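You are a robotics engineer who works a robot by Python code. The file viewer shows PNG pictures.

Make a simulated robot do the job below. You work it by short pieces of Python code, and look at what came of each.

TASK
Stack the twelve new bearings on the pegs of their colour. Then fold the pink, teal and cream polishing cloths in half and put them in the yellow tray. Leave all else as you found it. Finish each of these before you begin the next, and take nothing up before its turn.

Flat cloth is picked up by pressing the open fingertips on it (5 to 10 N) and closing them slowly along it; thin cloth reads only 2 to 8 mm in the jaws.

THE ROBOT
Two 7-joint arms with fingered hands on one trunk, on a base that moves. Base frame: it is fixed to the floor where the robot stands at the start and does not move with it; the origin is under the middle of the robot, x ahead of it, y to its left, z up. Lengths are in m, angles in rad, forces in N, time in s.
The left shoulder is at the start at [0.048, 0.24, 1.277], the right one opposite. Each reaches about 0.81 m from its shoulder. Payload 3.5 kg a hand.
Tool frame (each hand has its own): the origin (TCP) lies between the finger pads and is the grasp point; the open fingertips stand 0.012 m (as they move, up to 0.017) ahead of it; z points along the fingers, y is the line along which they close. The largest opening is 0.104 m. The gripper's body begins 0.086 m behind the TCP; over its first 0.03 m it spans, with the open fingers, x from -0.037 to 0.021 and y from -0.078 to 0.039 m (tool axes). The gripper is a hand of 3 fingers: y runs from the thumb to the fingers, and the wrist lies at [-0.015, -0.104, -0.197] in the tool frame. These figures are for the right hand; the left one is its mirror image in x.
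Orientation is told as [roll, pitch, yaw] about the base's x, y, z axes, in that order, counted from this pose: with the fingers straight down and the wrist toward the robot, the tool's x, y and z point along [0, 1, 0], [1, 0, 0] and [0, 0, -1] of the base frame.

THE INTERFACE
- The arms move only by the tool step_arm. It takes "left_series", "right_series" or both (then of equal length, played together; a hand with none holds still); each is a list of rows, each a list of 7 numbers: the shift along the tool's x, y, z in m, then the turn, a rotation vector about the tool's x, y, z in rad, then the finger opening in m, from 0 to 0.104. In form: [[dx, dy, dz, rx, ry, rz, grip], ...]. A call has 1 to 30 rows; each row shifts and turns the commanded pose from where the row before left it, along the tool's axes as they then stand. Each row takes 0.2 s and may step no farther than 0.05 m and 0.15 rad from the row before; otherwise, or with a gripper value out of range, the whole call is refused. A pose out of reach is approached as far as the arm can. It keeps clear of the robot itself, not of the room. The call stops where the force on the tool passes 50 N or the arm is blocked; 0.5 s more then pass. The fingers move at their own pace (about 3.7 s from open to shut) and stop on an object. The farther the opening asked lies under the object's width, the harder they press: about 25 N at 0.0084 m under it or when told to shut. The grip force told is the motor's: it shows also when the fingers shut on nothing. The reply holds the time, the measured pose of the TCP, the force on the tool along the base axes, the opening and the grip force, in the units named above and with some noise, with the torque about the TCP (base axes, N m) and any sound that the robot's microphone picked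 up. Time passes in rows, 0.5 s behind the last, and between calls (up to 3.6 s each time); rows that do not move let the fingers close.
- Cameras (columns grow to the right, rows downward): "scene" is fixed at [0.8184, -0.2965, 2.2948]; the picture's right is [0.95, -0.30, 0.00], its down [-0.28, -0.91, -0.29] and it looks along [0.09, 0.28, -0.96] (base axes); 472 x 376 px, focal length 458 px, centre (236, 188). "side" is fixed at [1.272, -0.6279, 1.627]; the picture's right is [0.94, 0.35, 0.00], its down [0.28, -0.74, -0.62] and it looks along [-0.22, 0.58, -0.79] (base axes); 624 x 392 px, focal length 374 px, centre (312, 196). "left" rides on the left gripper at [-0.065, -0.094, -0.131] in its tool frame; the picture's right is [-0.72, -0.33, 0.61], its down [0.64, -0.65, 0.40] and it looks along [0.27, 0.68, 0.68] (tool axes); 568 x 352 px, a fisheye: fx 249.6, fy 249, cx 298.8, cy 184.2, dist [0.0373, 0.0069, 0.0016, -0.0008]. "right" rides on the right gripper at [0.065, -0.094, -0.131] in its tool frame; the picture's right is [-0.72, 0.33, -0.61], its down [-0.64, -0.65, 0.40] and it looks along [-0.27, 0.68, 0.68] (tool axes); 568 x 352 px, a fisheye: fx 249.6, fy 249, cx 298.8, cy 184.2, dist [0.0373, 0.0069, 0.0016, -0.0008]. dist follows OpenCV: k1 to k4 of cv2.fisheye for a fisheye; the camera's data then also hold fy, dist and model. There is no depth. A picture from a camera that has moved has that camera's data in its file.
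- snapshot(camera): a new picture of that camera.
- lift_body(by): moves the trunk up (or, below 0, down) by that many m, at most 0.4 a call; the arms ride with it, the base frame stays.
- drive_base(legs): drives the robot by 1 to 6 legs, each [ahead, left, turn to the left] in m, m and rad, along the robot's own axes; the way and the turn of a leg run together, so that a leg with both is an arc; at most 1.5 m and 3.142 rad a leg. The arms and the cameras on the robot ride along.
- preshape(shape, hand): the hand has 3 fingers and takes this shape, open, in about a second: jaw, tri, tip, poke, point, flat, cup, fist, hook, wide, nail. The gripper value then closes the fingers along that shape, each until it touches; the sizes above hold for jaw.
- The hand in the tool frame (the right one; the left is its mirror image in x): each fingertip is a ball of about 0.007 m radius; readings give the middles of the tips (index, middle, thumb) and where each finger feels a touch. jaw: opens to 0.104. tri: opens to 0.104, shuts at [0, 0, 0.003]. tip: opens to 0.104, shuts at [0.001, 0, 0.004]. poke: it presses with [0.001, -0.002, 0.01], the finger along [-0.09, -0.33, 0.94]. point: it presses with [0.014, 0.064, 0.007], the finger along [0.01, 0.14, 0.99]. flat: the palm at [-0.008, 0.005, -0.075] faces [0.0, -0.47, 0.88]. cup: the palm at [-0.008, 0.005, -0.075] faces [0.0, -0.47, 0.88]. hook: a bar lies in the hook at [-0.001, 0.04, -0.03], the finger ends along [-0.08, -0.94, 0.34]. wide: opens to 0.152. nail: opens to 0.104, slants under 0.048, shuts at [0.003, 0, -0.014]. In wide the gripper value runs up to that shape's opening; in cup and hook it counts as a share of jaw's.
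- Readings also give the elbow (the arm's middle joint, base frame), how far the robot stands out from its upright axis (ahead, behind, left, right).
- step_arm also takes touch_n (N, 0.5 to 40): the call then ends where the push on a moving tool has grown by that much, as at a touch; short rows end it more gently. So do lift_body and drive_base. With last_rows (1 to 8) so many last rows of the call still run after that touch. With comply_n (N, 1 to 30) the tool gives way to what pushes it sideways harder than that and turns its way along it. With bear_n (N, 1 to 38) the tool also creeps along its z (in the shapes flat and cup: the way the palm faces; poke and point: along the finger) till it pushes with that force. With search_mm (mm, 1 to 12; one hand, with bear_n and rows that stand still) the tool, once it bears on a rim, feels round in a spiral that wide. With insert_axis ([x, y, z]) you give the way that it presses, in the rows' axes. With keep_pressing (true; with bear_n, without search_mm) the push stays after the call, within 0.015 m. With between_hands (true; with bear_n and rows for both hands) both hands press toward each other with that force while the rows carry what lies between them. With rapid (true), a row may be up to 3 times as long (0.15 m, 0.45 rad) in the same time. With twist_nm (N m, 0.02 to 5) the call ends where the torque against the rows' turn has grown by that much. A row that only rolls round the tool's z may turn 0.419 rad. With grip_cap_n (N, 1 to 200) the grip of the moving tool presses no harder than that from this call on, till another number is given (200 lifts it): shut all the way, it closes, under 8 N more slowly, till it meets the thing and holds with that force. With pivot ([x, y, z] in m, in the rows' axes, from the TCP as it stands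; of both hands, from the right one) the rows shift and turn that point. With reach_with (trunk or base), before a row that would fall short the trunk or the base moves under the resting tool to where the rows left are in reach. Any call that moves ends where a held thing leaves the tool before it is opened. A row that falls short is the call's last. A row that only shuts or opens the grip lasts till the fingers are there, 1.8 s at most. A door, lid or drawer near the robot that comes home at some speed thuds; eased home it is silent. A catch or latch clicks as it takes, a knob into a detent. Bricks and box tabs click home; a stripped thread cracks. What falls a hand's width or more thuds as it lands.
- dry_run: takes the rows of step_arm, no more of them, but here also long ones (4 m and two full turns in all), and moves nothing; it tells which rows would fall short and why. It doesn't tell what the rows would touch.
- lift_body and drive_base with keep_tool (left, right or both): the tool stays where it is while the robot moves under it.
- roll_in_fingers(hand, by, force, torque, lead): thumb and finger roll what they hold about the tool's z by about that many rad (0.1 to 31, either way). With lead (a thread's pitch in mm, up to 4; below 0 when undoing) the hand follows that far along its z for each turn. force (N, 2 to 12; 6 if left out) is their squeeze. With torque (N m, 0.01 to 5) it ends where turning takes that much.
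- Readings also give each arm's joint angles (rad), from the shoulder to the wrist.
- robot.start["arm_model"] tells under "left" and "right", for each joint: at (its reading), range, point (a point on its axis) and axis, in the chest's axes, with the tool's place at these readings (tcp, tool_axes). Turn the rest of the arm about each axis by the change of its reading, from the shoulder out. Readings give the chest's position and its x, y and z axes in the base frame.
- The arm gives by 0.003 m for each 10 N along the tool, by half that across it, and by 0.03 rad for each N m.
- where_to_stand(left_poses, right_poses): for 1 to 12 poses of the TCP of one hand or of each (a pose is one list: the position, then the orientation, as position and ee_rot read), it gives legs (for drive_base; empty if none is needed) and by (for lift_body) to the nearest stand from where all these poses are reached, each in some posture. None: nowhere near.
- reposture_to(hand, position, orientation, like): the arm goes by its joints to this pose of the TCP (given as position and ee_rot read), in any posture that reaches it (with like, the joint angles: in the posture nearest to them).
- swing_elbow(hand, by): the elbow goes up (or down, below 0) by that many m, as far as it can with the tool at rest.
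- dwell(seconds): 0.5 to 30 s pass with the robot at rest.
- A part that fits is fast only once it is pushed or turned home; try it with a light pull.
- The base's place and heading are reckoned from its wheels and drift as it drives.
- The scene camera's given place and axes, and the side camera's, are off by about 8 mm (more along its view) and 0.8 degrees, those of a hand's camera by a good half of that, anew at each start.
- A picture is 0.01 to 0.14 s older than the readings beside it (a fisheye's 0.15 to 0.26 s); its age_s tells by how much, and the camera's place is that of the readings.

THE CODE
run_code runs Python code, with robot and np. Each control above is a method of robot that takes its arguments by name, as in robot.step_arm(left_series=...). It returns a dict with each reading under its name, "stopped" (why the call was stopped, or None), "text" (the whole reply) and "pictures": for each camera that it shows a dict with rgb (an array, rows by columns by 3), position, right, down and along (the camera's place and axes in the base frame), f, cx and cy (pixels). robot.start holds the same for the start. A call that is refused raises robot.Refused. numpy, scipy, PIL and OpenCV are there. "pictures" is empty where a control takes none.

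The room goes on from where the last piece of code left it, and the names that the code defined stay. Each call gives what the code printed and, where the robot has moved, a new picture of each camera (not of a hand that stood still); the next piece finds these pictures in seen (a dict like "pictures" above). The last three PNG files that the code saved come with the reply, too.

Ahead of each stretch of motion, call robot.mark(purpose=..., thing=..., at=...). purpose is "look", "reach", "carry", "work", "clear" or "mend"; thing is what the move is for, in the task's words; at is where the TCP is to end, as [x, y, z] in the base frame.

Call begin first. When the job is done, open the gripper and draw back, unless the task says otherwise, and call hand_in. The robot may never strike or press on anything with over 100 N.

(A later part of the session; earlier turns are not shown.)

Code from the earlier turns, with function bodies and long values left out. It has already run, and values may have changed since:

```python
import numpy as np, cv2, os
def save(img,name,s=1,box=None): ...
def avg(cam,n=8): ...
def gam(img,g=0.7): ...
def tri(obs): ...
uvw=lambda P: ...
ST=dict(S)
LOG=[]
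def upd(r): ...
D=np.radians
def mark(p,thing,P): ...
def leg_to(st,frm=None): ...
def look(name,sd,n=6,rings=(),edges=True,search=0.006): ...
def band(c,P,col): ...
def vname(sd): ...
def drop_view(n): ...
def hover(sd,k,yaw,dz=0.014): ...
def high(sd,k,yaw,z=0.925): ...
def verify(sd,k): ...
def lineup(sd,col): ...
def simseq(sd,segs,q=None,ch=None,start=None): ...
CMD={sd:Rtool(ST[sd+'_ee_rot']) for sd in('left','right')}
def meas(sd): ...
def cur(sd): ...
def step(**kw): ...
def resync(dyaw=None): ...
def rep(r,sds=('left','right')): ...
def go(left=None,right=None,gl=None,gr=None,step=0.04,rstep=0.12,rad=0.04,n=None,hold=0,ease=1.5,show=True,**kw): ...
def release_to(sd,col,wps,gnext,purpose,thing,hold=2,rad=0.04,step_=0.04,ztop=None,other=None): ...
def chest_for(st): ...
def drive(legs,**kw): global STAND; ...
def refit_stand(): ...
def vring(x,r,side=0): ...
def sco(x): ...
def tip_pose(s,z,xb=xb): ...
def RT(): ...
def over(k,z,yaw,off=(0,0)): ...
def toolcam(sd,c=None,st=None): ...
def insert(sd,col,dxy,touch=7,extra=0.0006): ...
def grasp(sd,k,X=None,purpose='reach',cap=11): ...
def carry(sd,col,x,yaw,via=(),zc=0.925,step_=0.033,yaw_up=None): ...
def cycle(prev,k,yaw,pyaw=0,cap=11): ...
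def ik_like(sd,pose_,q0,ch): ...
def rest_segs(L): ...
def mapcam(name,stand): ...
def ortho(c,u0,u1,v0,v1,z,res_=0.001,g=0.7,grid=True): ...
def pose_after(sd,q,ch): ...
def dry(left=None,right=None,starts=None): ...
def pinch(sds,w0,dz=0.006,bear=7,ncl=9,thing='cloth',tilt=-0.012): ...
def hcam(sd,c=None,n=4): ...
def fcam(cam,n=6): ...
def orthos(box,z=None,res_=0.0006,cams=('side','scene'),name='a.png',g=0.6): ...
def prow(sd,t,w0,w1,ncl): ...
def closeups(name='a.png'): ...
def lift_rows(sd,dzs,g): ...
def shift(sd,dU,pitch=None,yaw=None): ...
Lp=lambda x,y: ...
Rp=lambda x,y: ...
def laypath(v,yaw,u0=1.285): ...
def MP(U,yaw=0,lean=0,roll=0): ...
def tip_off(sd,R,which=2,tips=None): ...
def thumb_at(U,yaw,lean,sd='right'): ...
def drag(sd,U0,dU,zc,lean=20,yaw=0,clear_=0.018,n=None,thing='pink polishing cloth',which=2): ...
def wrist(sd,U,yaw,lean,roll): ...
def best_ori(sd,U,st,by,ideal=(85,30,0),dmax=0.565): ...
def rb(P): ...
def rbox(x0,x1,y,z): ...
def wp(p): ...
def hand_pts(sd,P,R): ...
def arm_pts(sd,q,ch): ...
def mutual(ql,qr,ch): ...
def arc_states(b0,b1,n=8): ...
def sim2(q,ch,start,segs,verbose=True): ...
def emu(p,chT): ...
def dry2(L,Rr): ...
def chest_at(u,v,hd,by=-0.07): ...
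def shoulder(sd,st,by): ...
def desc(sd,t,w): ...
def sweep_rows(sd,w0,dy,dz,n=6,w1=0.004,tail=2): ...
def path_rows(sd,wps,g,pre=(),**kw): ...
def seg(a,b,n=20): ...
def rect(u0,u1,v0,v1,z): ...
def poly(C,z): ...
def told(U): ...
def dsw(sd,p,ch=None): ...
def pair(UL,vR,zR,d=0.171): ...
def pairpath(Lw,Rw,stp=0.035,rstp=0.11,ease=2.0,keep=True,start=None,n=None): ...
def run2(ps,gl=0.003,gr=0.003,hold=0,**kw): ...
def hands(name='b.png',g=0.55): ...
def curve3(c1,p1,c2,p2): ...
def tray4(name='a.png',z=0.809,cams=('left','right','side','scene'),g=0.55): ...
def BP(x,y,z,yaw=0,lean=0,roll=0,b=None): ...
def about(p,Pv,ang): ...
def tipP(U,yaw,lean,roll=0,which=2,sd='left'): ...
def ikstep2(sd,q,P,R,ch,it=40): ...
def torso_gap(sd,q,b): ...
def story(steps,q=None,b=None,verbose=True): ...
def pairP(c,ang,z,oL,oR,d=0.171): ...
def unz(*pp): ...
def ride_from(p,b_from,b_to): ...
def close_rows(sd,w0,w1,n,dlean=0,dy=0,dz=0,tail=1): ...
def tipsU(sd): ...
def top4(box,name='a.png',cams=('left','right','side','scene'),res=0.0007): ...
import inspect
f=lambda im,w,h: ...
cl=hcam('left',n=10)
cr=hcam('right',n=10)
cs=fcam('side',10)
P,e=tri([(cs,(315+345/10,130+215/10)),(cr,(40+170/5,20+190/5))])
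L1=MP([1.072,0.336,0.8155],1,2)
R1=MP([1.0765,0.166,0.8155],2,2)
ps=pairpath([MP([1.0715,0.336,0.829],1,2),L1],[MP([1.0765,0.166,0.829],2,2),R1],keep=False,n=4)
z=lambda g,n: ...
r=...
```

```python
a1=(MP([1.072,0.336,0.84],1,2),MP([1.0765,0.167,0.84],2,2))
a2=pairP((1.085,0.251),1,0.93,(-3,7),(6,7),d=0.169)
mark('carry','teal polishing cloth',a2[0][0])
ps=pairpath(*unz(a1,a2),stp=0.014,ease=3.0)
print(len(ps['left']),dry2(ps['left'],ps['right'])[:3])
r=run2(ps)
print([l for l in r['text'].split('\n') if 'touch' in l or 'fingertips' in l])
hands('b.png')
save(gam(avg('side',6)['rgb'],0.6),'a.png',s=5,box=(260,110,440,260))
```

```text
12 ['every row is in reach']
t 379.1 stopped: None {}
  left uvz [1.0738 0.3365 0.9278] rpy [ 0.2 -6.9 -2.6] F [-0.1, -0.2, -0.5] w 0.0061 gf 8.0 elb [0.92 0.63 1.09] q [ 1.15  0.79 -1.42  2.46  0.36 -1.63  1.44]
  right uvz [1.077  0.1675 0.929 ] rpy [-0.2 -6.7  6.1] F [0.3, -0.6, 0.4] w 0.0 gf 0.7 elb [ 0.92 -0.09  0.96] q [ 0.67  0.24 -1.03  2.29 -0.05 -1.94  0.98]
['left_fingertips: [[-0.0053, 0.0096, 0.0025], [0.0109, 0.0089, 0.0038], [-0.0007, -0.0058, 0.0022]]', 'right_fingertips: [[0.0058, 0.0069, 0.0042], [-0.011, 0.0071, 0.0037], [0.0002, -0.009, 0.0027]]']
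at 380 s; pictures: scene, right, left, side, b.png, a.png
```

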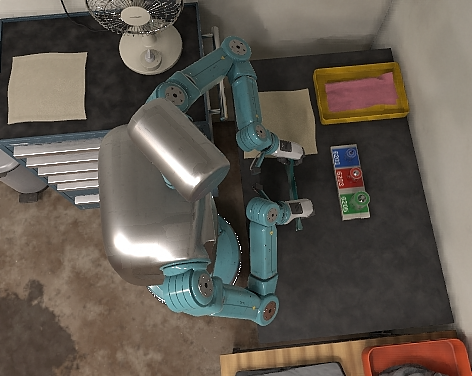

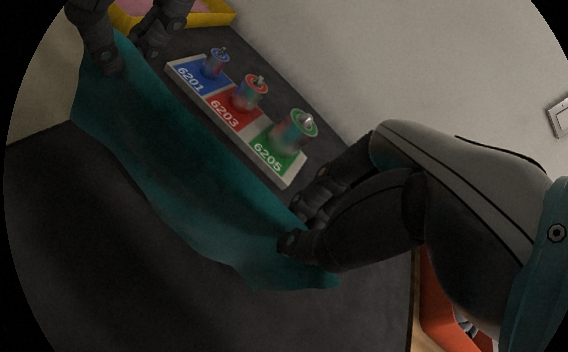

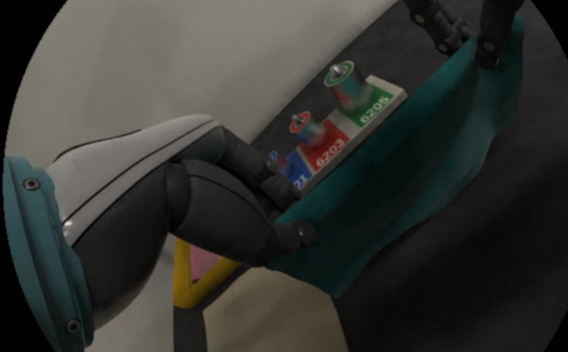

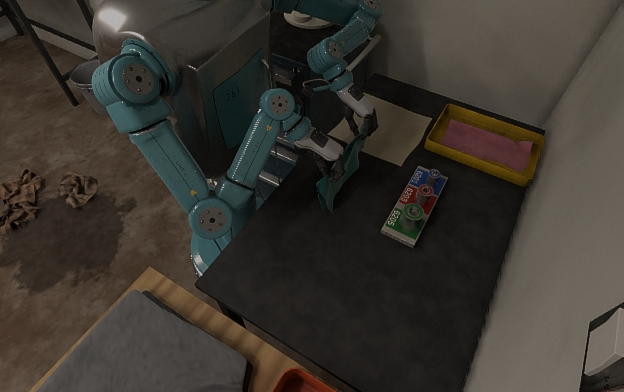

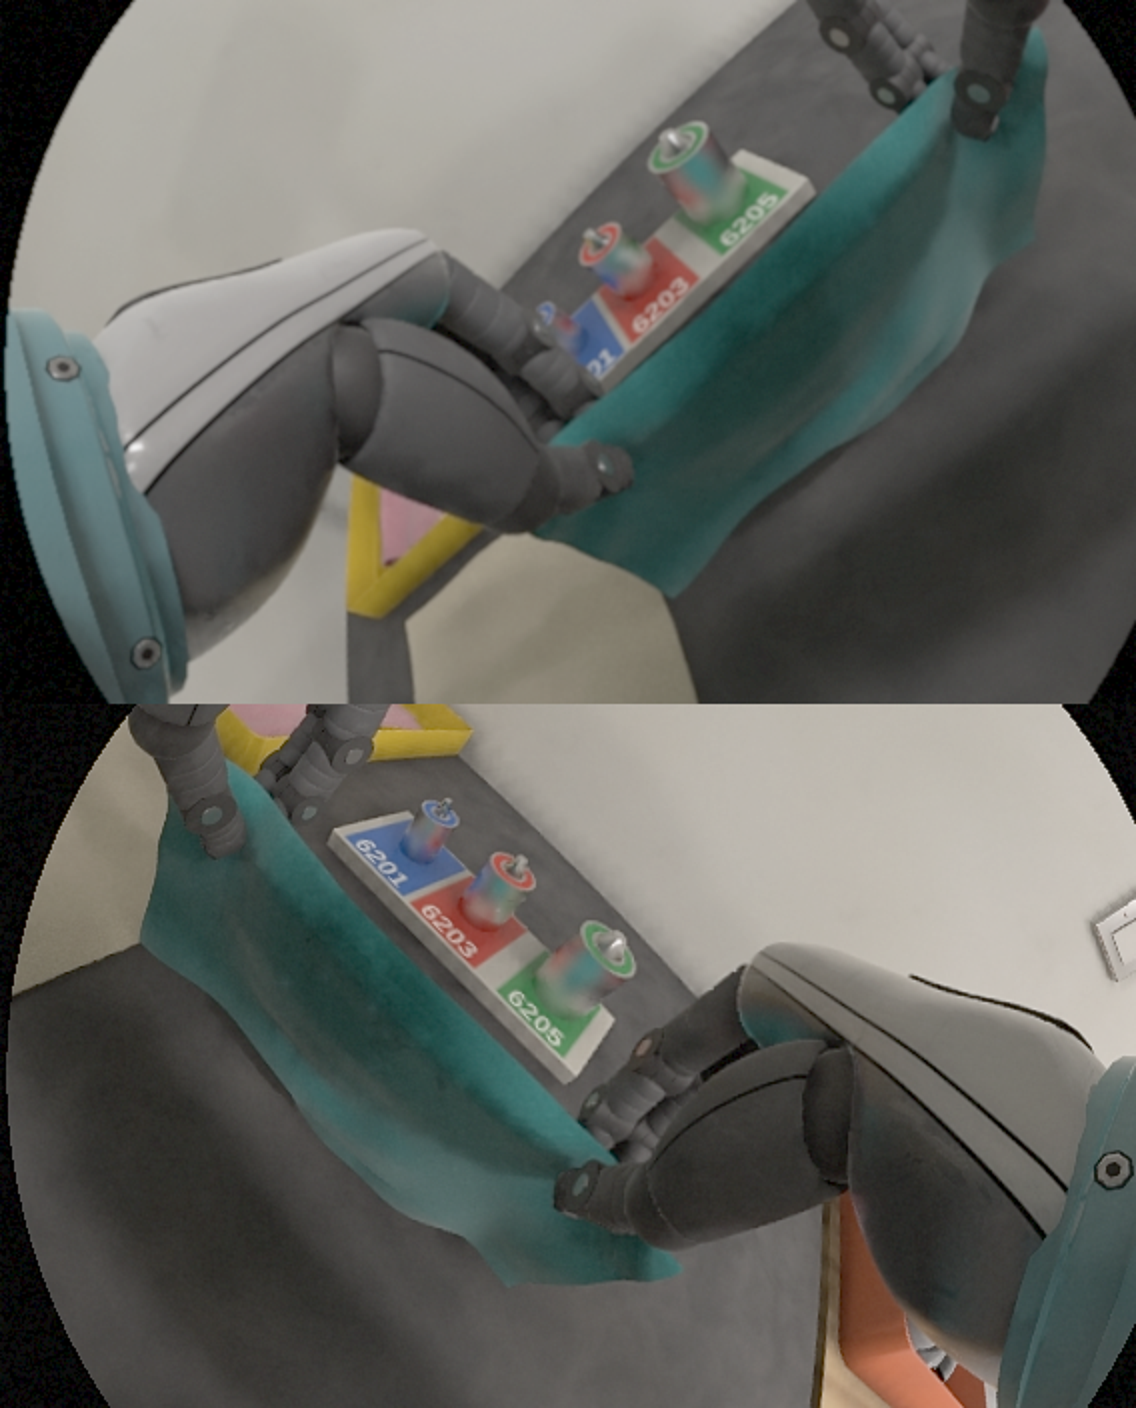

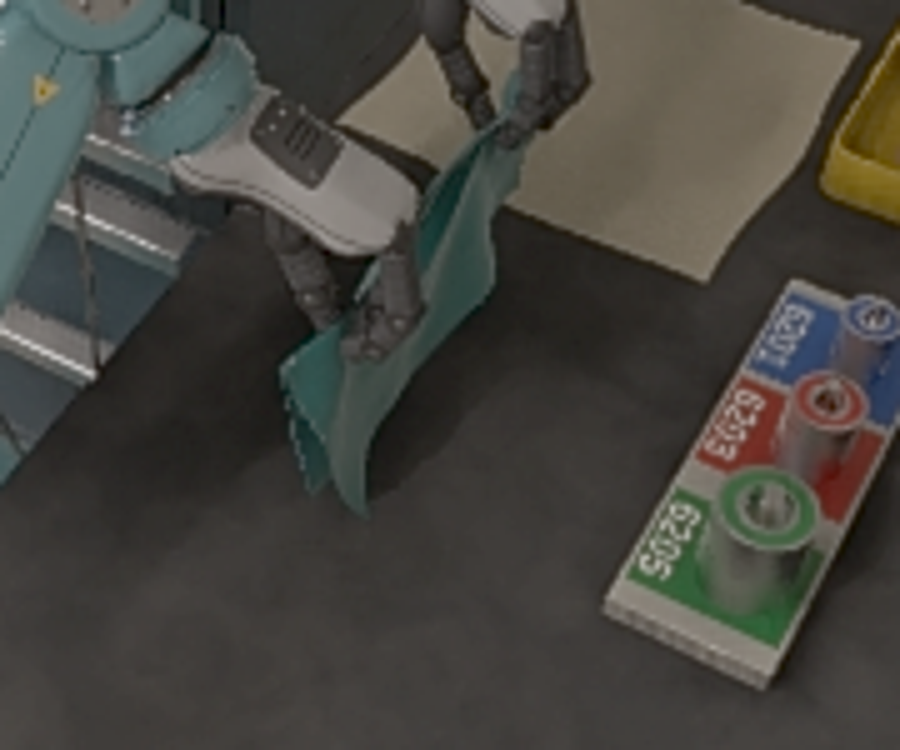

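```python
r=upd(robot.dwell(seconds=0.5)); print(r['text'])
closeups('c.png')
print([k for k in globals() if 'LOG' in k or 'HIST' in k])
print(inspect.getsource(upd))
```

```text
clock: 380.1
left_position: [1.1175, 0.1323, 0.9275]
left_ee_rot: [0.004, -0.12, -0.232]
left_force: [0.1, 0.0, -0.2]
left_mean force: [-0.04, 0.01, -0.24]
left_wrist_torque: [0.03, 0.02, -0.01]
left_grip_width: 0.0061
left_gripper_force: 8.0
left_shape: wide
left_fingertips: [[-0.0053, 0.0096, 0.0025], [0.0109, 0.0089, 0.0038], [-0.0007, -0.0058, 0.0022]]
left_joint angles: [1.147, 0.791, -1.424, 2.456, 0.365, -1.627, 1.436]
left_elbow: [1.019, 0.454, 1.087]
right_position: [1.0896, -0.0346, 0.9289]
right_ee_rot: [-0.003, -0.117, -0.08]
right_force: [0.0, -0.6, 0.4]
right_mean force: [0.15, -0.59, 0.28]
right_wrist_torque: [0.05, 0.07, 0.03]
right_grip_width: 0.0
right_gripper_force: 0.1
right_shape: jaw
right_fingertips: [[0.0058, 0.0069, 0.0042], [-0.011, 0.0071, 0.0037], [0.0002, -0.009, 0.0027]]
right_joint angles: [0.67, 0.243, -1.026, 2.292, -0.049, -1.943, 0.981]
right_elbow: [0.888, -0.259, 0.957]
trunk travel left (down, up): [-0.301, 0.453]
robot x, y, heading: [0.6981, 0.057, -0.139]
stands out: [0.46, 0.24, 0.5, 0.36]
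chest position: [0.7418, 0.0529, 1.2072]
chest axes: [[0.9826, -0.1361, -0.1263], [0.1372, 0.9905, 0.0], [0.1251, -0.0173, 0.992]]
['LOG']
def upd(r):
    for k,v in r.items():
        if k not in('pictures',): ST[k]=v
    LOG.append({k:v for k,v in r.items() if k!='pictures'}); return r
at 380 s; pictures: scene, side, c.png
```

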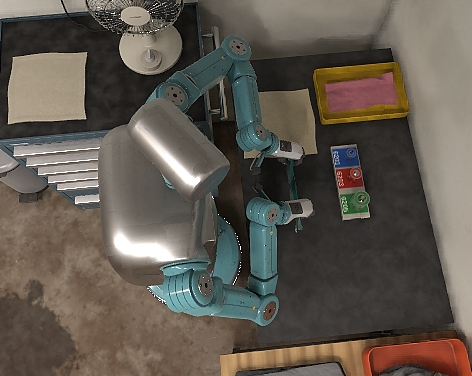

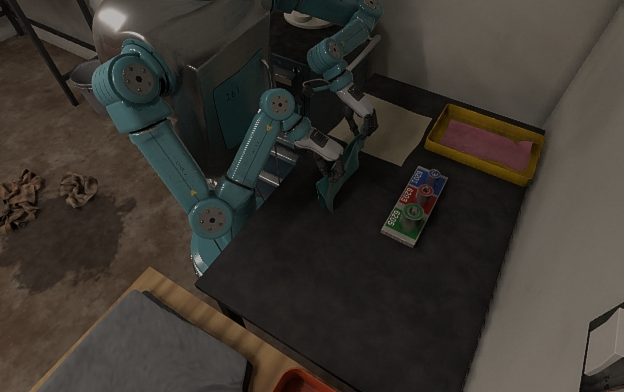

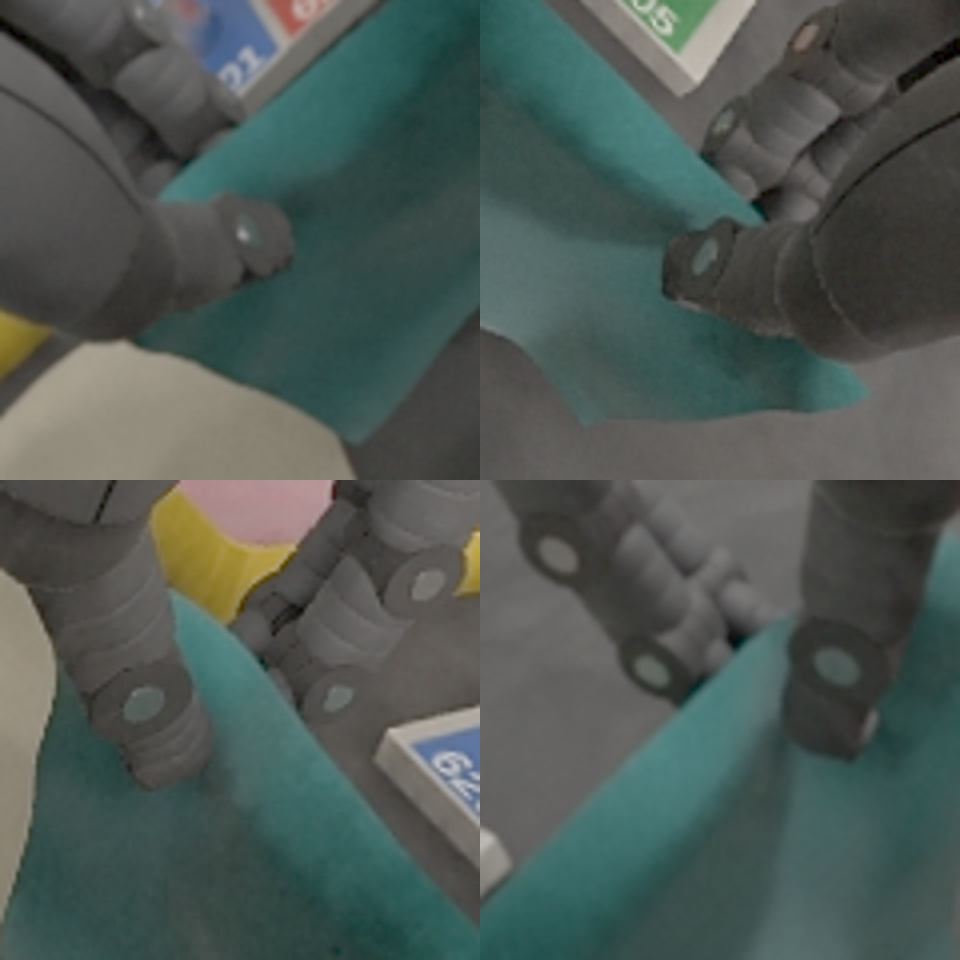

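```python
for l in LOG:
    if l.get('clock',0)>215 and (l.get('left_grip_width',1)<0.012 or l.get('right_grip_width',1)<0.012):
        print(l['clock'],'L',l['left_grip_width'],l['left_gripper_force'],round(l['left_position'][2],3),np.round(np.array(l['left_fingertips'])[:,1]*1e3,1),'R',l['right_grip_width'],l['right_gripper_force'],round(l['right_position'][2],3),np.round(np.array(l['right_fingertips'])[:,1]*1e3,1),l.get('stopped'))
```

```text
220.7 L 0.0114 8.4 0.811 [11.7  9.4 -6.9] R 0.0144 7.9 0.811 [10.7 13.2 -6.3] None
222.8 L 0.0061 8.1 0.87 [ 8.2  8.2 -5.7] R 0.0084 7.9 0.87 [ 9.7 11.1 -5.1] None
225.1 L 0.0061 7.6 0.945 [ 8.2  8.2 -6.2] R 0.0084 8.2 0.945 [ 9.1  9.4 -5.1] None
228.7 L 0.0061 8.2 0.894 [ 9.5  8.2 -6.2] R 0.0087 8.3 0.895 [ 9.1  9.4 -4.5] None
231.7 L 0.0061 8.0 0.821 [ 9.5  8.2 -6.2] R 0.0087 7.7 0.821 [ 9.1  9.4 -4.5] None
232.8 L 0.0061 7.4 0.822 [ 9.5  8.2 -6.2] R 0.0319 0.0 0.828 [ 23.3  23.5 -25. ] None
235.4 L 0.0061 8.5 0.822 [ 9.5  8.2 -6.2] R 0.0323 0.1 0.831 [ 23.3  23.5 -25. ] None
237.0 L 0.0061 7.8 0.822 [ 9.5  8.2 -6.2] R 0.0327 0.2 0.822 [ 23.3  23.5 -25. ] stopped in row 5 (right hand): the force on the tool changed by as much as was asked; the commanded pose now lies on the row's line, as far along as the tool got
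238.5 L 0.0061 8.0 0.822 [ 9.5  8.2 -6.2] R 0.0342 0.1 0.822 [ 23.3  23.5 -25. ] None
241.2 L 0.0061 8.0 0.822 [ 9.5  8.2 -6.2] R 0.0342 0.1 0.823 [ 23.3  23.5 -24.2] None
243.9 L 0.0061 8.4 0.822 [ 8.2  8.2 -6.2] R 0.0342 0.1 0.822 [ 23.3  23.5 -24.7] None
258.0 L 0.0065 7.4 0.812 [ 8.8  8.2 -4.7] R 0.0087 8.3 0.812 [ 7.5  8.7 -7.8] None
261.4 L 0.0057 8.3 1.024 [ 9.7  6.7 -4.7] R 0.0057 7.3 1.023 [ 7.5  6.8 -7.9] None
265.5 L 0.0057 7.9 1.025 [ 9.7  6.7 -4.7] R 0.0057 7.0 1.023 [ 7.5  6.8 -7.9] None
267.1 L 0.0057 7.8 1.025 [ 8.1  6.7 -4.7] R 0.0057 7.6 1.024 [ 7.5  6.8 -7.9] None
270.5 L 0.0057 7.8 1.025 [ 8.1  6.7 -4.7] R 0.0053 7.5 1.023 [ 7.5  6.8 -7.9] None
274.0 L 0.0057 8.3 0.968 [ 8.1  6.7 -4.7] R 0.0053 7.3 0.967 [ 7.5  6.8 -7.9] None
278.0 L 0.0057 8.0 0.835 [ 8.1  6.7 -4.7] R 0.0053 7.7 0.843 [ 7.5  6.8 -7.9] None
280.6 L 0.0057 7.9 0.955 [ 8.1  6.7 -4.7] R 0.0053 7.2 0.952 [ 7.5  6.8 -7.9] None
284.1 L 0.0057 7.9 0.897 [ 8.1  6.7 -4.7] R 0.0053 7.7 0.908 [ 7.5  6.8 -7.9] None
286.3 L 0.0057 8.5 0.852 [ 8.1  6.7 -4.7] R 0.0053 7.3 0.857 [ 7.5  6.8 -7.9] None
296.9 L 0.0057 8.0 0.858 [ 8.1  6.7 -4.7] R 0.0053 7.1 0.863 [ 7.5  6.8 -7.9] None
300.6 L 0.0057 7.9 0.943 [ 8.1  6.7 -4.7] R 0.0053 7.6 0.94 [ 7.5  6.8 -7.9] None
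304.5 L 0.0057 7.6 0.849 [ 8.1  6.7 -4.7] R 0.0053 7.0 0.858 [ 7.5  6.8 -7.9] None
305.8 L 0.0057 8.1 0.831 [ 8.1  6.7 -4.7] R 0.0053 7.6 0.833 [ 7.5  6.8 -7.9] None
363.6 L 0.0103 11.7 0.811 [8.4 8.4 0.9] R 0.0084 12.4 0.812 [10.   9.4 -3.9] None
365.3 L 0.0072 0.2 0.829 [ 8.  10.2 -4.6] R 0.0038 0.9 0.829 [ 9.   7.7 -6.2] stopped in row 5 (left hand): the held thing left the tool; the commanded pose is now the measured one
376.0 L 0.0068 7.7 0.812 [ 9.6 10.  -7.2] R 0.0065 7.3 0.812 [ 6.   7.8 -8.1] None
379.1 L 0.0061 8.0 0.928 [ 9.6  8.9 -5.8] R 0.0 0.7 0.929 [ 6.9  7.1 -9. ] None
380.1 L 0.0061 8.0 0.927 [ 9.6  8.9 -5.8] R 0.0 0.1 0.929 [ 6.9  7.1 -9. ] None
at 380 s; pictures: none, as the robot has not moved
```

```python
mark('work','teal polishing cloth',cur('right')[0])
r=step(right_series=[[0,0,0,0,0,0,0.0]]*3,grip_cap_n=8); rep(r)
print([l for l in r['text'].split('\n') if 'touch' in l or 'fingertips' in l])
closeups('c.png')
```

```text
t 381.0 stopped: None {'left_mean force': [-0.03, -0.07, -0.27], 'right_mean force': [0.17, -0.56, 0.3]}
  left uvz [1.0738 0.3365 0.9275] rpy [ 0.2 -6.9 -2.6] F [0.0, -0.1, -0.2] w 0.0061 gf 8.1 elb [0.92 0.63 1.09] q [ 1.15  0.79 -1.42  2.46  0.36 -1.63  1.44]
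  right uvz [1.0772 0.1673 0.9288] rpy [-0.2 -6.7  6.1] F [0.4, -0.4, 0.3] w 0.0 gf 8.2 elb [ 0.92 -0.09  0.96] q [ 0.67  0.24 -1.03  2.29 -0.05 -1.94  0.98]
['left_fingertips: [[-0.0053, 0.0096, 0.0025], [0.0109, 0.0089, 0.0038], [-0.0007, -0.0058, 0.0022]]', 'right_fingertips: [[0.0058, 0.0057, 0.0039], [-0.0121, 0.006, 0.004], [0.0008, -0.0079, 0.0031]]']
at 381 s; pictures: scene, side, c.png
```

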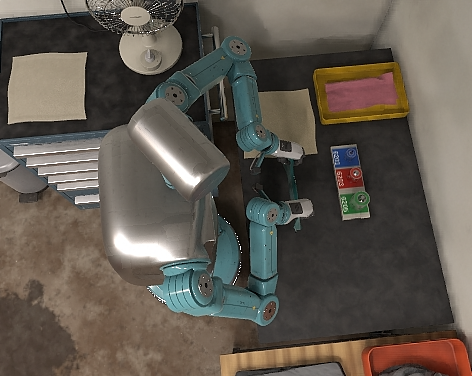

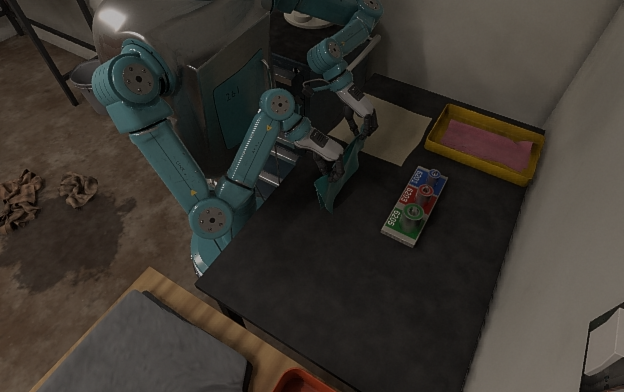

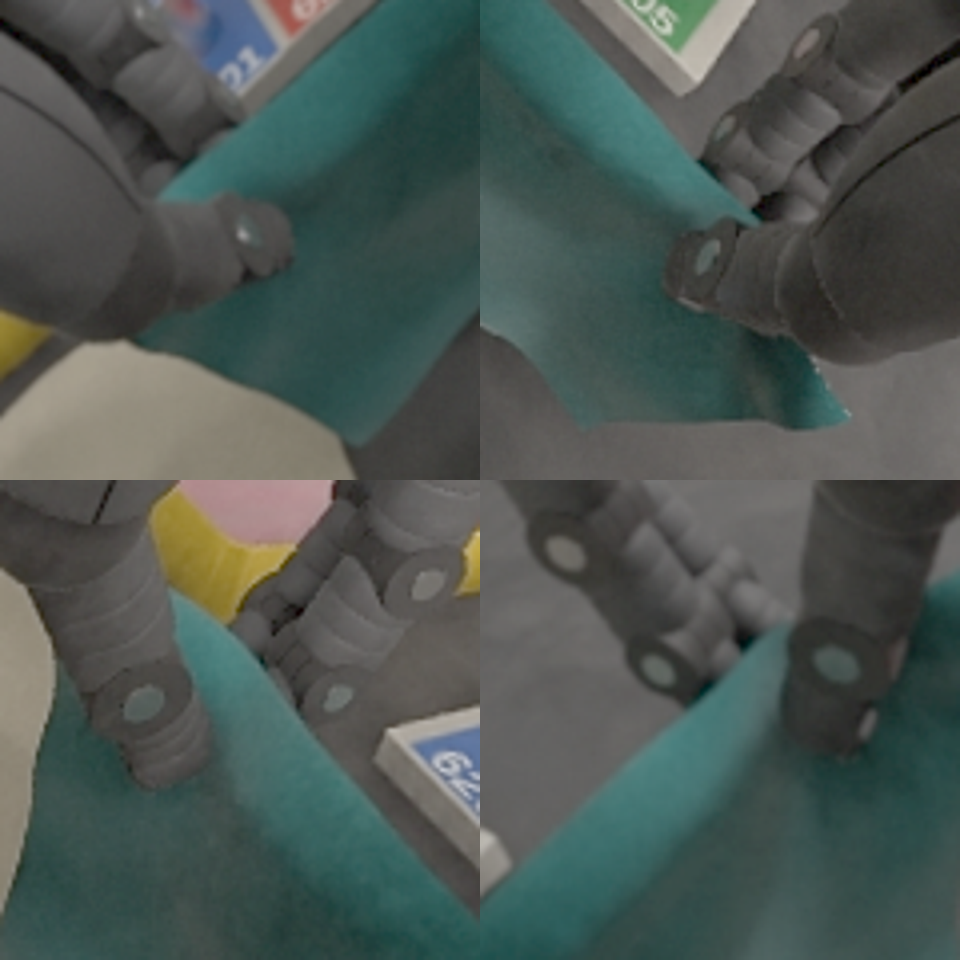

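```python
dd=0.169
b1=pairP((1.195,0.32),22,1.02,(12,15,-4),(26,18),d=dd); b2=pairP((1.30,0.405),50,1.025,(34,14,-9),(48,23,-6),d=dd)
q,w=story([('go',unz(b1,b2)),('keep',(0.761,0.19,D(51)))])
ps=pairpath(*unz(b1,b2),stp=0.025,ease=3.0)
print(len(ps['left']),dry2(ps['left'],ps['right'])[:3])
print(leg_to((0.761,0.19,D(51))))
```

```text
go cab/fan/wall/mutual/torso [0.074 0.063 0.15  0.013 0.027] err 0.0002 
   L [1.23 0.46 1.02] elb [0.93 0.65 1.13] [ 1.31  0.84 -1.17  2.06  0.49 -1.67  1.58] 
   R [1.36 0.35 1.03] elb [1.03 0.04 1.13] [ 1.36 -0.2  -0.88  0.76  0.71 -0.74 -0.03]
keep cab/fan/wall/mutual/torso [0.09  0.07  0.15  0.042 0.108] err 0.0001 
   L [1.23 0.46 1.02] elb [0.85 0.57 1.14] [ 1.44 -0.14 -1.37  1.5   0.48 -1.37  1.32] 
   R [1.36 0.35 1.03] elb [ 1.24 -0.05  1.11] [ 0.38  1.24 -0.25  2.32  0.47 -1.18  0.92]
18 ['every row is in reach']
[0.08086033106975232, -0.03522575533208836, 0.8431933228246474]
at 381 s; pictures: scene, side
```

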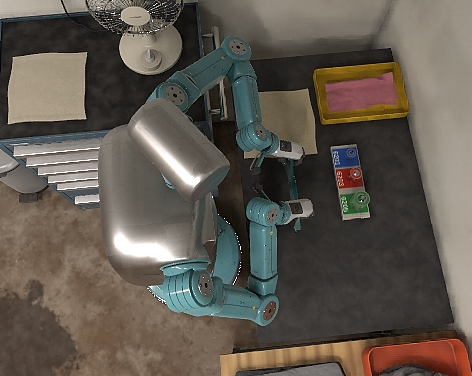

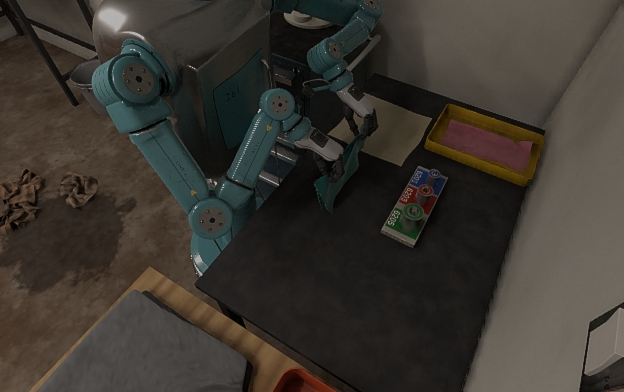

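```python
b1=pairP((1.185,0.315),20,1.03,(10,15,-4),(25,18),d=dd); b2=pairP((1.30,0.405),50,1.035,(34,14,-9),(48,23,-6),d=dd)
q,w=story([('go',unz(b1,b2)),('keep',(0.761,0.19,D(51)))])
ps=pairpath(*unz(b1,b2),stp=0.025,ease=3.0)
t=dry2(ps['left'],ps['right']); print(len(ps['left']),t[:3])
if w>0.05 and t[0]=='every row is in reach':
    mark('carry','teal polishing cloth',b2[0][0])
    r=run2(ps,gl=0.003,gr=0.0)
    save(gam(avg('side',6)['rgb'],0.6),'a.png',s=4,box=(300,50,560,260))
```

```text
go cab/fan/wall/mutual/torso [0.074 0.06  0.15  0.014 0.027] err 0.0001 
   L [1.23 0.46 1.03] elb [0.93 0.65 1.14] [ 1.34  0.84 -1.16  2.06  0.51 -1.68  1.57] 
   R [1.36 0.35 1.04] elb [1.03 0.04 1.13] [ 1.37 -0.2  -0.87  0.77  0.7  -0.76 -0.03]
keep cab/fan/wall/mutual/torso [0.096 0.069 0.15  0.042 0.109] err 0.0001 
   L [1.23 0.46 1.03] elb [0.85 0.57 1.14] [ 1.46 -0.14 -1.36  1.5   0.5  -1.38  1.31] 
   R [1.36 0.35 1.04] elb [ 1.24 -0.04  1.11] [ 0.39  1.22 -0.22  2.32  0.5  -1.22  0.89]
18 ['every row is in reach']
t 385.4 stopped: None {}
  left uvz [1.2256 0.4598 1.0353] rpy [ -8.9 -14.2  33.7] F [-0.4, -0.8, 0.2] w 0.0061 gf 8.1 elb [0.93 0.65 1.14] q [ 1.35  0.83 -1.18  2.05  0.51 -1.68  1.57]
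  right uvz [1.3554 0.3517 1.0367] rpy [ -5.9 -23.2  47.8] F [-0.2, -1.6, 0.6] w 0.0 gf 8.1 elb [1.04 0.03 1.15] q [ 1.46 -0.14 -1.11  0.78  0.87 -0.69  0.1 ]
at 386 s; pictures: scene, right, left, side, a.png
```

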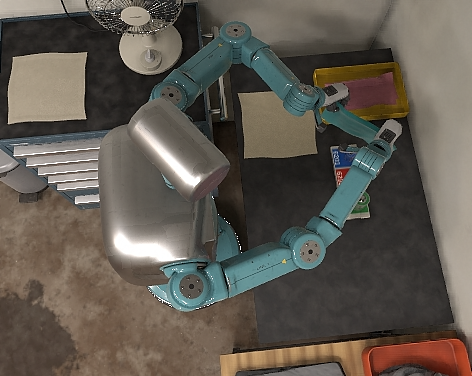

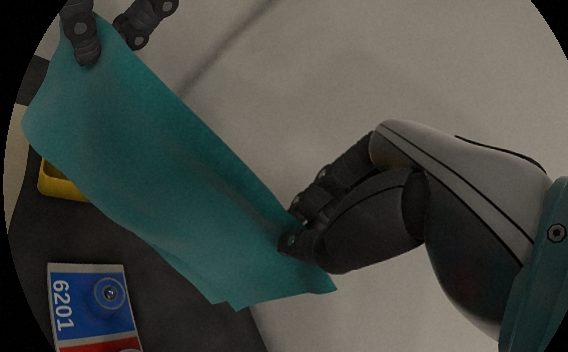

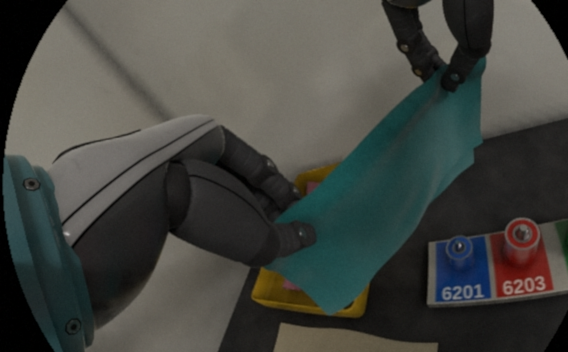

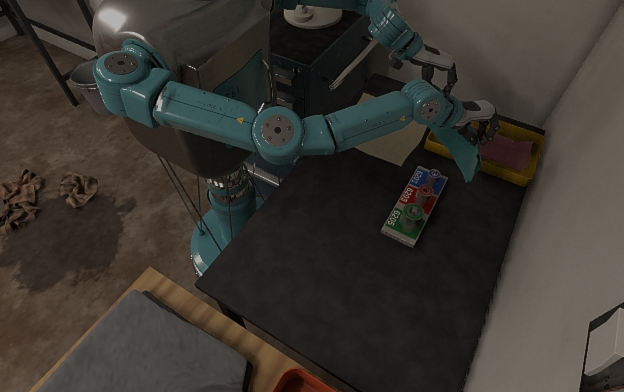

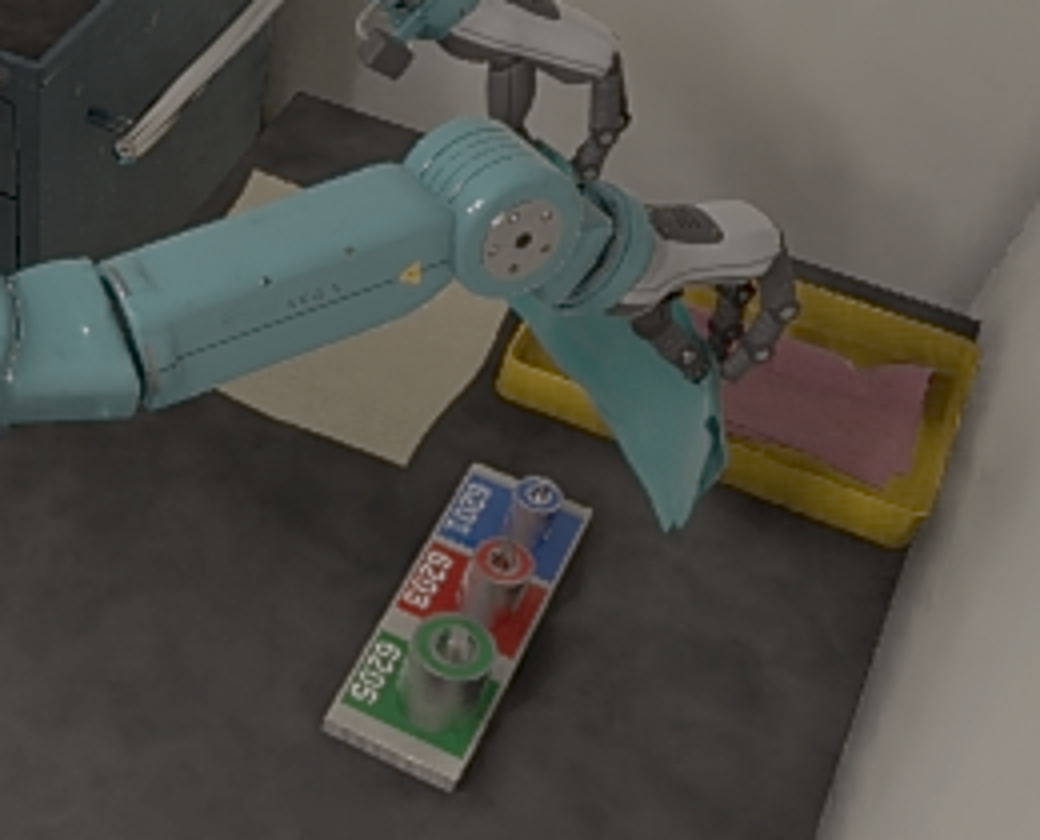

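```python
CREAMV={'scene':fcam('scene',8),'side':fcam('side',8)}
q,w=story([('keep',(0.761,0.19,D(51)))])
if w>0.05:
    mark('carry','teal polishing cloth',cur('left')[0])
    r=drive([leg_to((0.761,0.19,D(51)))],keep_tool='both')
    for sd in('left','right'): CMD[sd]=meas(sd)[1]
    rep(r)
    for sd in('left','right'): look(vname(sd),sd)
    refit_stand()
    print(tipsU('left'),tipsU('right'))
    hands('b.png')
```

```text
keep cab/fan/wall/mutual/torso [0.099 0.071 0.149 0.042 0.108] err 0.0001 
   L [1.23 0.46 1.04] elb [0.85 0.57 1.14] [ 1.47 -0.15 -1.36  1.5   0.51 -1.38  1.32] 
   R [1.36 0.35 1.04] elb [ 1.25 -0.06  1.18] [ 0.88  1.45 -0.81  2.33  0.5  -1.09  1.13]
base [0.7608 0.1884] 51.332698095142646
t 393.6 stopped: None {}
  left uvz [1.2213 0.4626 1.0358] rpy [ -9.1 -14.   34.4] F [0.5, -0.4, -0.6] w 0.0061 gf 7.6 elb [0.85 0.57 1.14] q [ 1.46 -0.15 -1.35  1.5   0.5  -1.39  1.31]
  right uvz [1.3528 0.3555 1.0368] rpy [ -6.3 -23.2  48.9] F [0.4, -0.3, 1.2] w 0.0 gf 7.8 elb [ 1.25 -0.05  1.18] q [ 0.87  1.45 -0.81  2.33  0.5  -1.08  1.13]
 edges 38
 edges 26
 stand [ 0.0097 -0.0016 -0.0007]
[[1.242, 0.464, 1.037], [1.234, 0.477, 1.033], [1.228, 0.459, 1.032]] [[1.363, 0.364, 1.035], [1.376, 0.352, 1.037], [1.358, 0.351, 1.031]]
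at 394 s; pictures: scene, right, left, side, b.png
```

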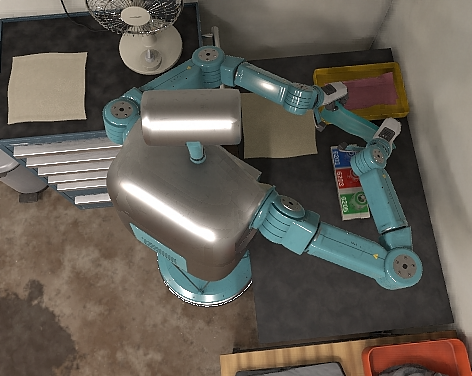

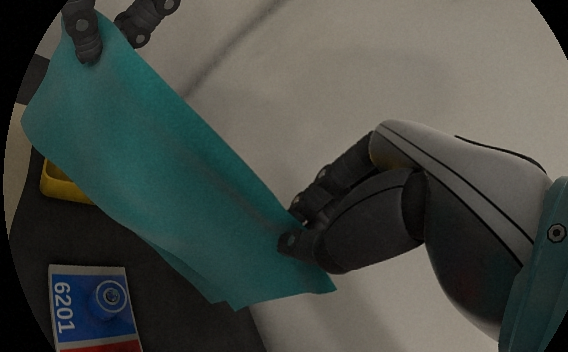

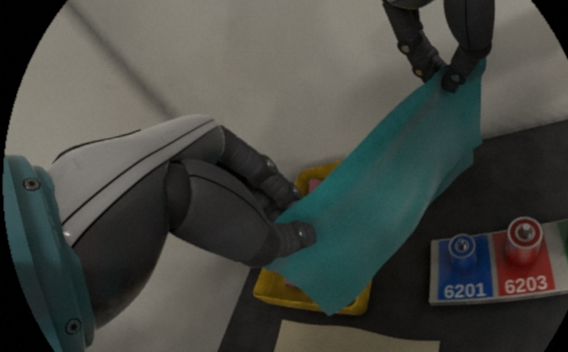

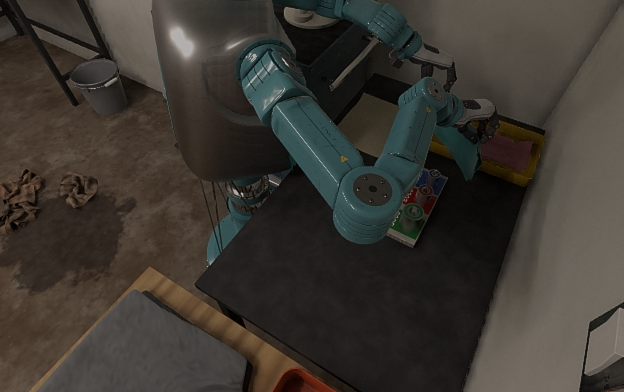

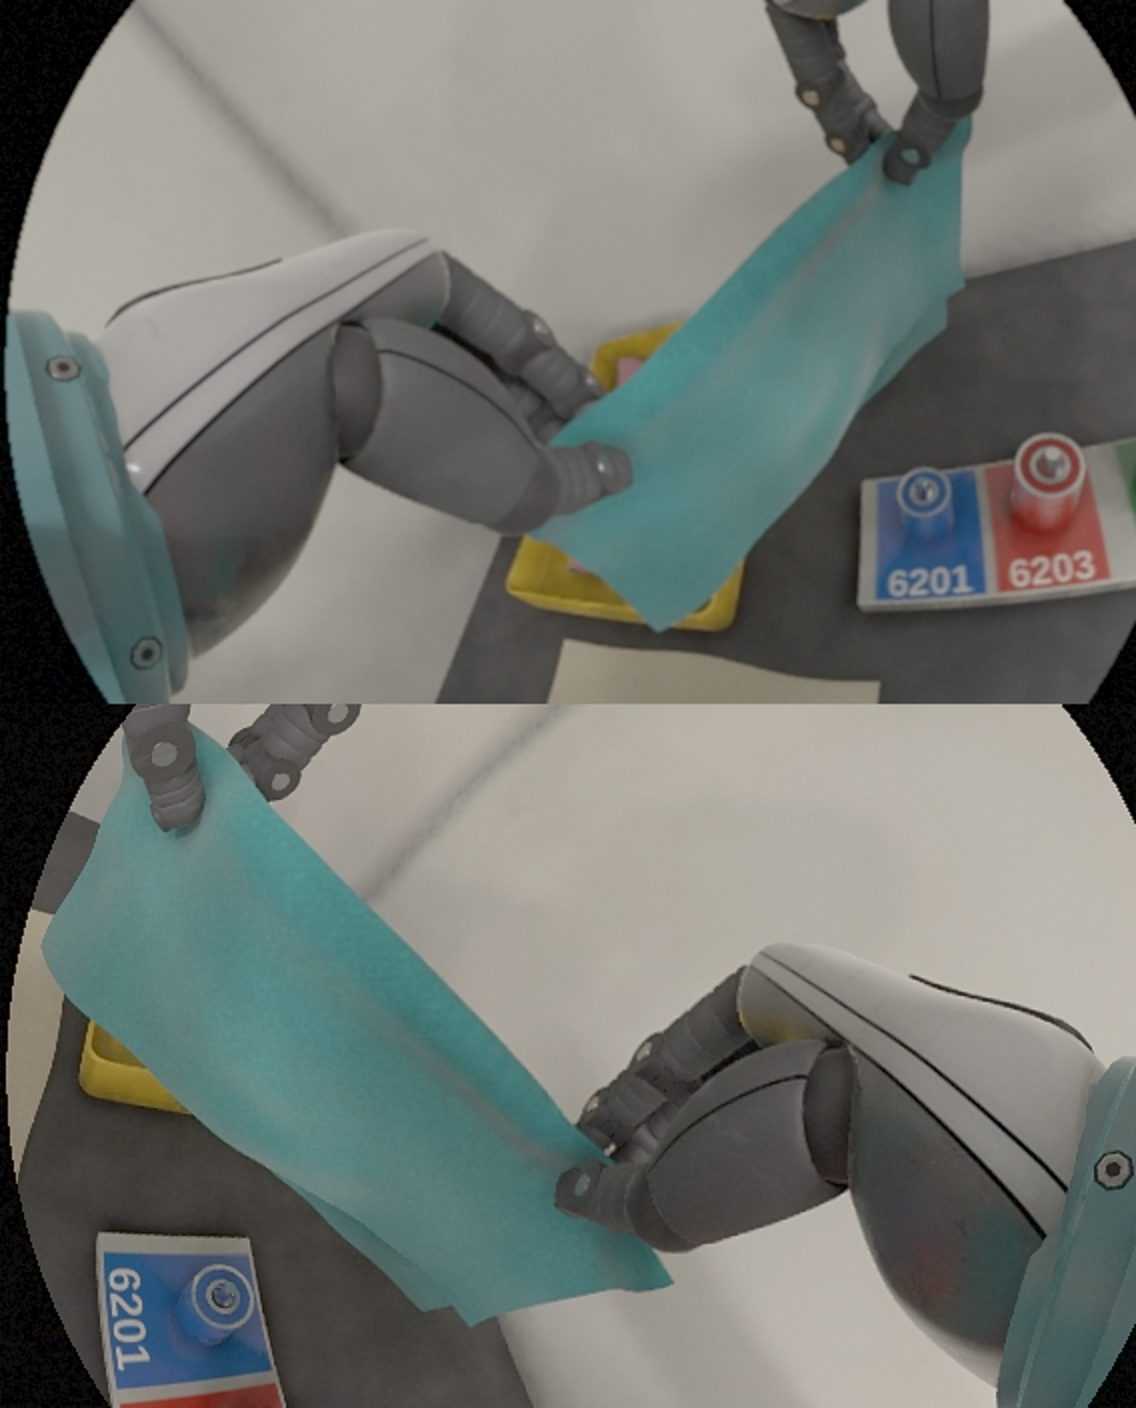

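```python
cl=hcam('left',n=6); cr=hcam('right',n=6)
for nm,a_,b_ in [('near L',(330,315.5),(20.5,120.5)),('near R',(481.5,143.5),(236,311.5)),('far R',(472.5,163),(211.5,303.5)),('fold R',(485,62),(336.5,289.5))]:
    P,e=tri([(cl,a_),(cr,b_)]); print(nm,uvw(P).round(4),np.round(e,4))
def layplan(du=0,dv=0,dz=0,dzf=0.004,d=0.169):
    LU=[(1.264,0.464,0.942,53,7,-17),(1.269,0.490,0.902,56,9,-19),(1.279,0.555,0.873,64,16,-19),(1.282,0.612,0.858,66,20,-21),(1.282,0.650,0.850,64,23,-25),(1.282,0.644,0.830,61,21,-28)]
    RU=[(0.428,0.94,75,13,-8),(0.467,0.904,78,15,-7),(0.538,0.878,82,19,-6),(0.596,0.864,81,23,-10),(0.632,0.858,76,28,-16),(0.621,0.833,76,25,-18)]
    Lw=[];Rw=[]
    for i,(l,r_) in enumerate(zip(LU,RU)):
        z=dz if i<3 else dzf; v=dv if i>=3 else 0
        UL=[l[0]+du,l[1]+v,l[2]+z]; UR=pair(UL,r_[0]+v,r_[1]+z,d)
        Lw.append(MP(UL,*l[3:])); Rw.append(MP(UR,*r_[2:]))
    return Lw,Rw
Lw,Rw=layplan()
mid=(MP([1.258,0.470,1.0],46,10,-14),MP(pair([1.258,0.470,1.0],0.412,1.0,0.169),66,17,-7))
q,w=story([('go',([mid[0],Lw[0]],[mid[1],Rw[0]])),('go',(Lw[1:],Rw[1:]))])
print([round(dsw('left',p),3) for p in Lw],[round(dsw('right',p),3) for p in Rw])
for l,r_ in zip(Lw,Rw): print(uvw(l[0]).round(3),uvw(r_[0]).round(3))
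tray4()
```

```text
near L [1.1969 0.4823 0.9407] [0.0008 0.0008]
near R [1.3957 0.3291 0.9225] [0.0009 0.0009]
far R [1.3829 0.3449 0.9066] [0.0013 0.0013]
fold R [1.3871 0.3102 1.03  ] [0.0032 0.0032]
go cab/fan/wall/mutual/torso [0.057 0.085 0.101 0.044 0.075] err 0.0001 
   L [1.25 0.46 0.94] elb [0.86 0.52 1.1 ] [ 1.29 -0.3  -1.4   1.17  0.35 -1.31  1.58] 
   R [1.42 0.43 0.94] elb [1.27 0.03 1.12] [ 1.01  1.11 -0.96  1.62  1.1  -0.69  0.07]
go cab/fan/wall/mutual/torso [0.019 0.107 0.079 0.062 0.059] err 0.0002 
   L [1.27 0.64 0.83] elb [0.85 0.51 1.06] [ 1.17 -0.26 -1.55  0.49 -0.11 -0.53  2.03] 
   R [1.44 0.62 0.84] elb [1.2  0.24 1.06] [ 1.11  0.32 -0.95  0.58  0.87 -0.19 -0.24]
[np.float64(0.519), np.float64(0.53), np.float64(0.558), np.float64(0.571), np.float64(0.575), np.float64(0.577)] [np.float64(0.441), np.float64(0.479), np.float64(0.538), np.float64(0.563), np.float64(0.568), np.float64(0.57)]
[1.254 0.464 0.942] [1.419 0.428 0.94 ]
[1.259 0.49  0.902] [1.426 0.467 0.904]
[1.269 0.555 0.873] [1.437 0.538 0.878]
[1.272 0.612 0.862] [1.44  0.596 0.868]
[1.272 0.65  0.854] [1.44  0.632 0.862]
[1.272 0.644 0.834] [1.439 0.621 0.837]
at 394 s; pictures: a.png
```

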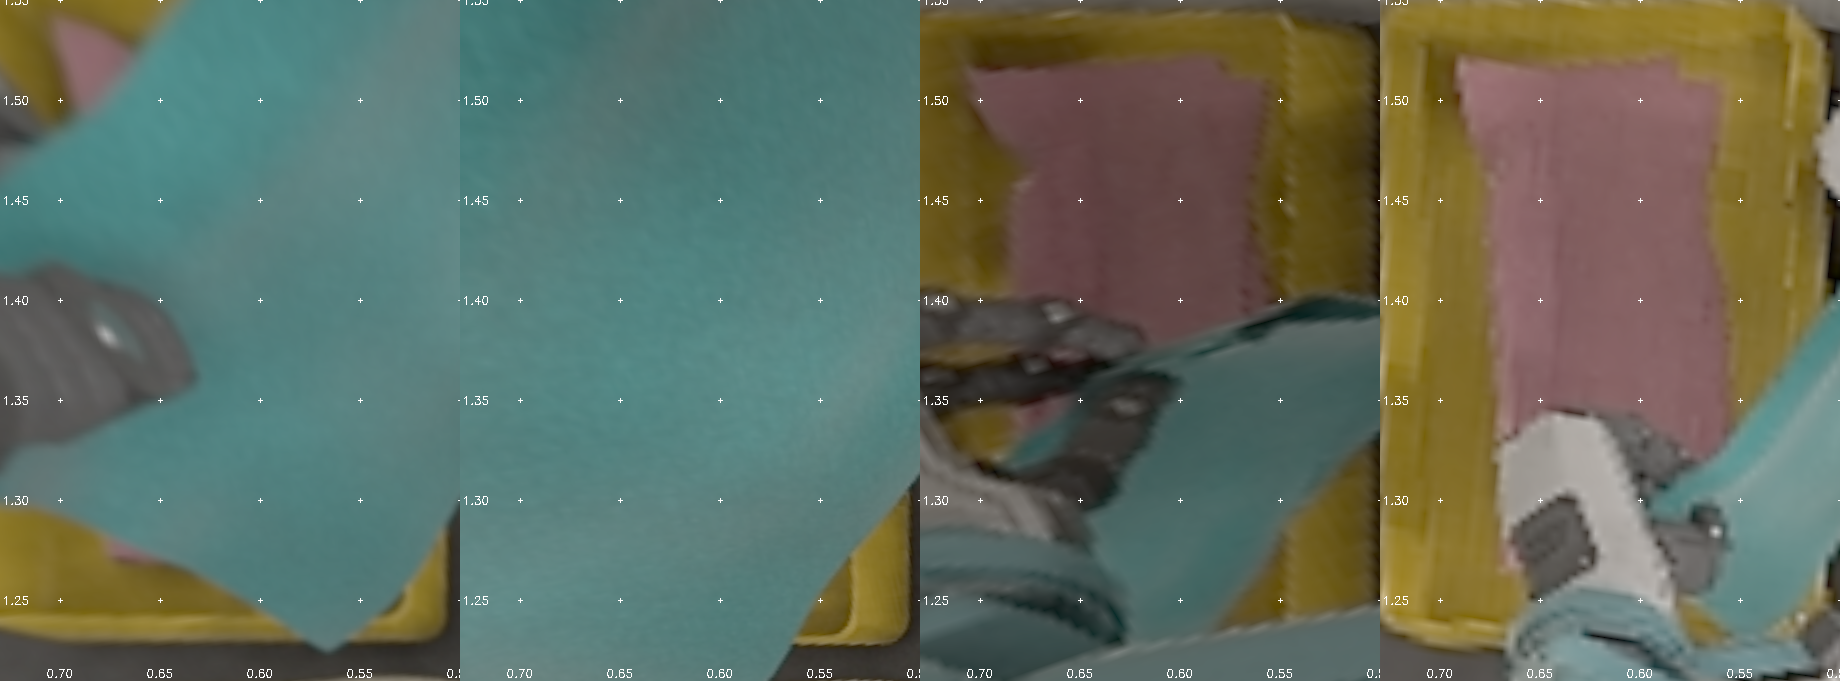

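```python
from scipy.optimize import minimize
def ori_for(sd,U,ideal,dmax=0.574,wt=(1,0.5,0.6)):
    f=lambda x:np.sum((np.array(wt)*(x-ideal))**2)+1e8*max(0,dsw(sd,MP(U,*x))-dmax)**2
    s=minimize(f,np.array(ideal,float)+[-15,10,-15],method='Nelder-Mead',options=dict(xatol=0.05,fatol=0.01,maxiter=2000)); return s.x.round(0),round(float(dsw(sd,MP(U,*s.x))),4)
for du in(0,0.006,0.012):
    for vL,vR,z in((0.640,0.650,0.858),(0.634,0.643,0.835)):
        UL=[1.282+du,vL,z]; UR=pair(UL,vR,z+0.004,0.169)
        print(du,np.round(UL,3),ori_for('left',UL,(85,20,0)),np.round(UR,3),ori_for('right',UR,(90,20,0)))
```

```text
0 [1.282 0.64  0.858] (array([ 74.,  18., -31.]), 0.5741) [1.451 0.65  0.862] (array([ 81.,  30., -28.]), 0.5742)
0 [1.282 0.634 0.835] (array([ 71.,  16., -37.]), 0.5742) [1.451 0.643 0.839] (array([ 79.,  29., -33.]), 0.5776)
0.006 [1.288 0.64  0.858] (array([ 73.,  18., -35.]), 0.5741) [1.457 0.65  0.862] (array([ 79.,  30., -33.]), 0.5757)
0.006 [1.288 0.634 0.835] (array([ 68.,  14., -43.]), 0.5766) [1.457 0.643 0.839] (array([ 79.,  29., -33.]), 0.581)
0.012 [1.294 0.64  0.858] (array([ 70.,  17., -40.]), 0.5744) [1.463 0.65  0.862] (array([ 79.,  31., -34.]), 0.5791)
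0.012 [1.294 0.634 0.835] (array([ 68.,  14., -44.]), 0.5816) [1.463 0.643 0.839] (array([ 79.,  29., -34.]), 0.5845)
at 394 s; pictures: none, as the robot has not moved
```

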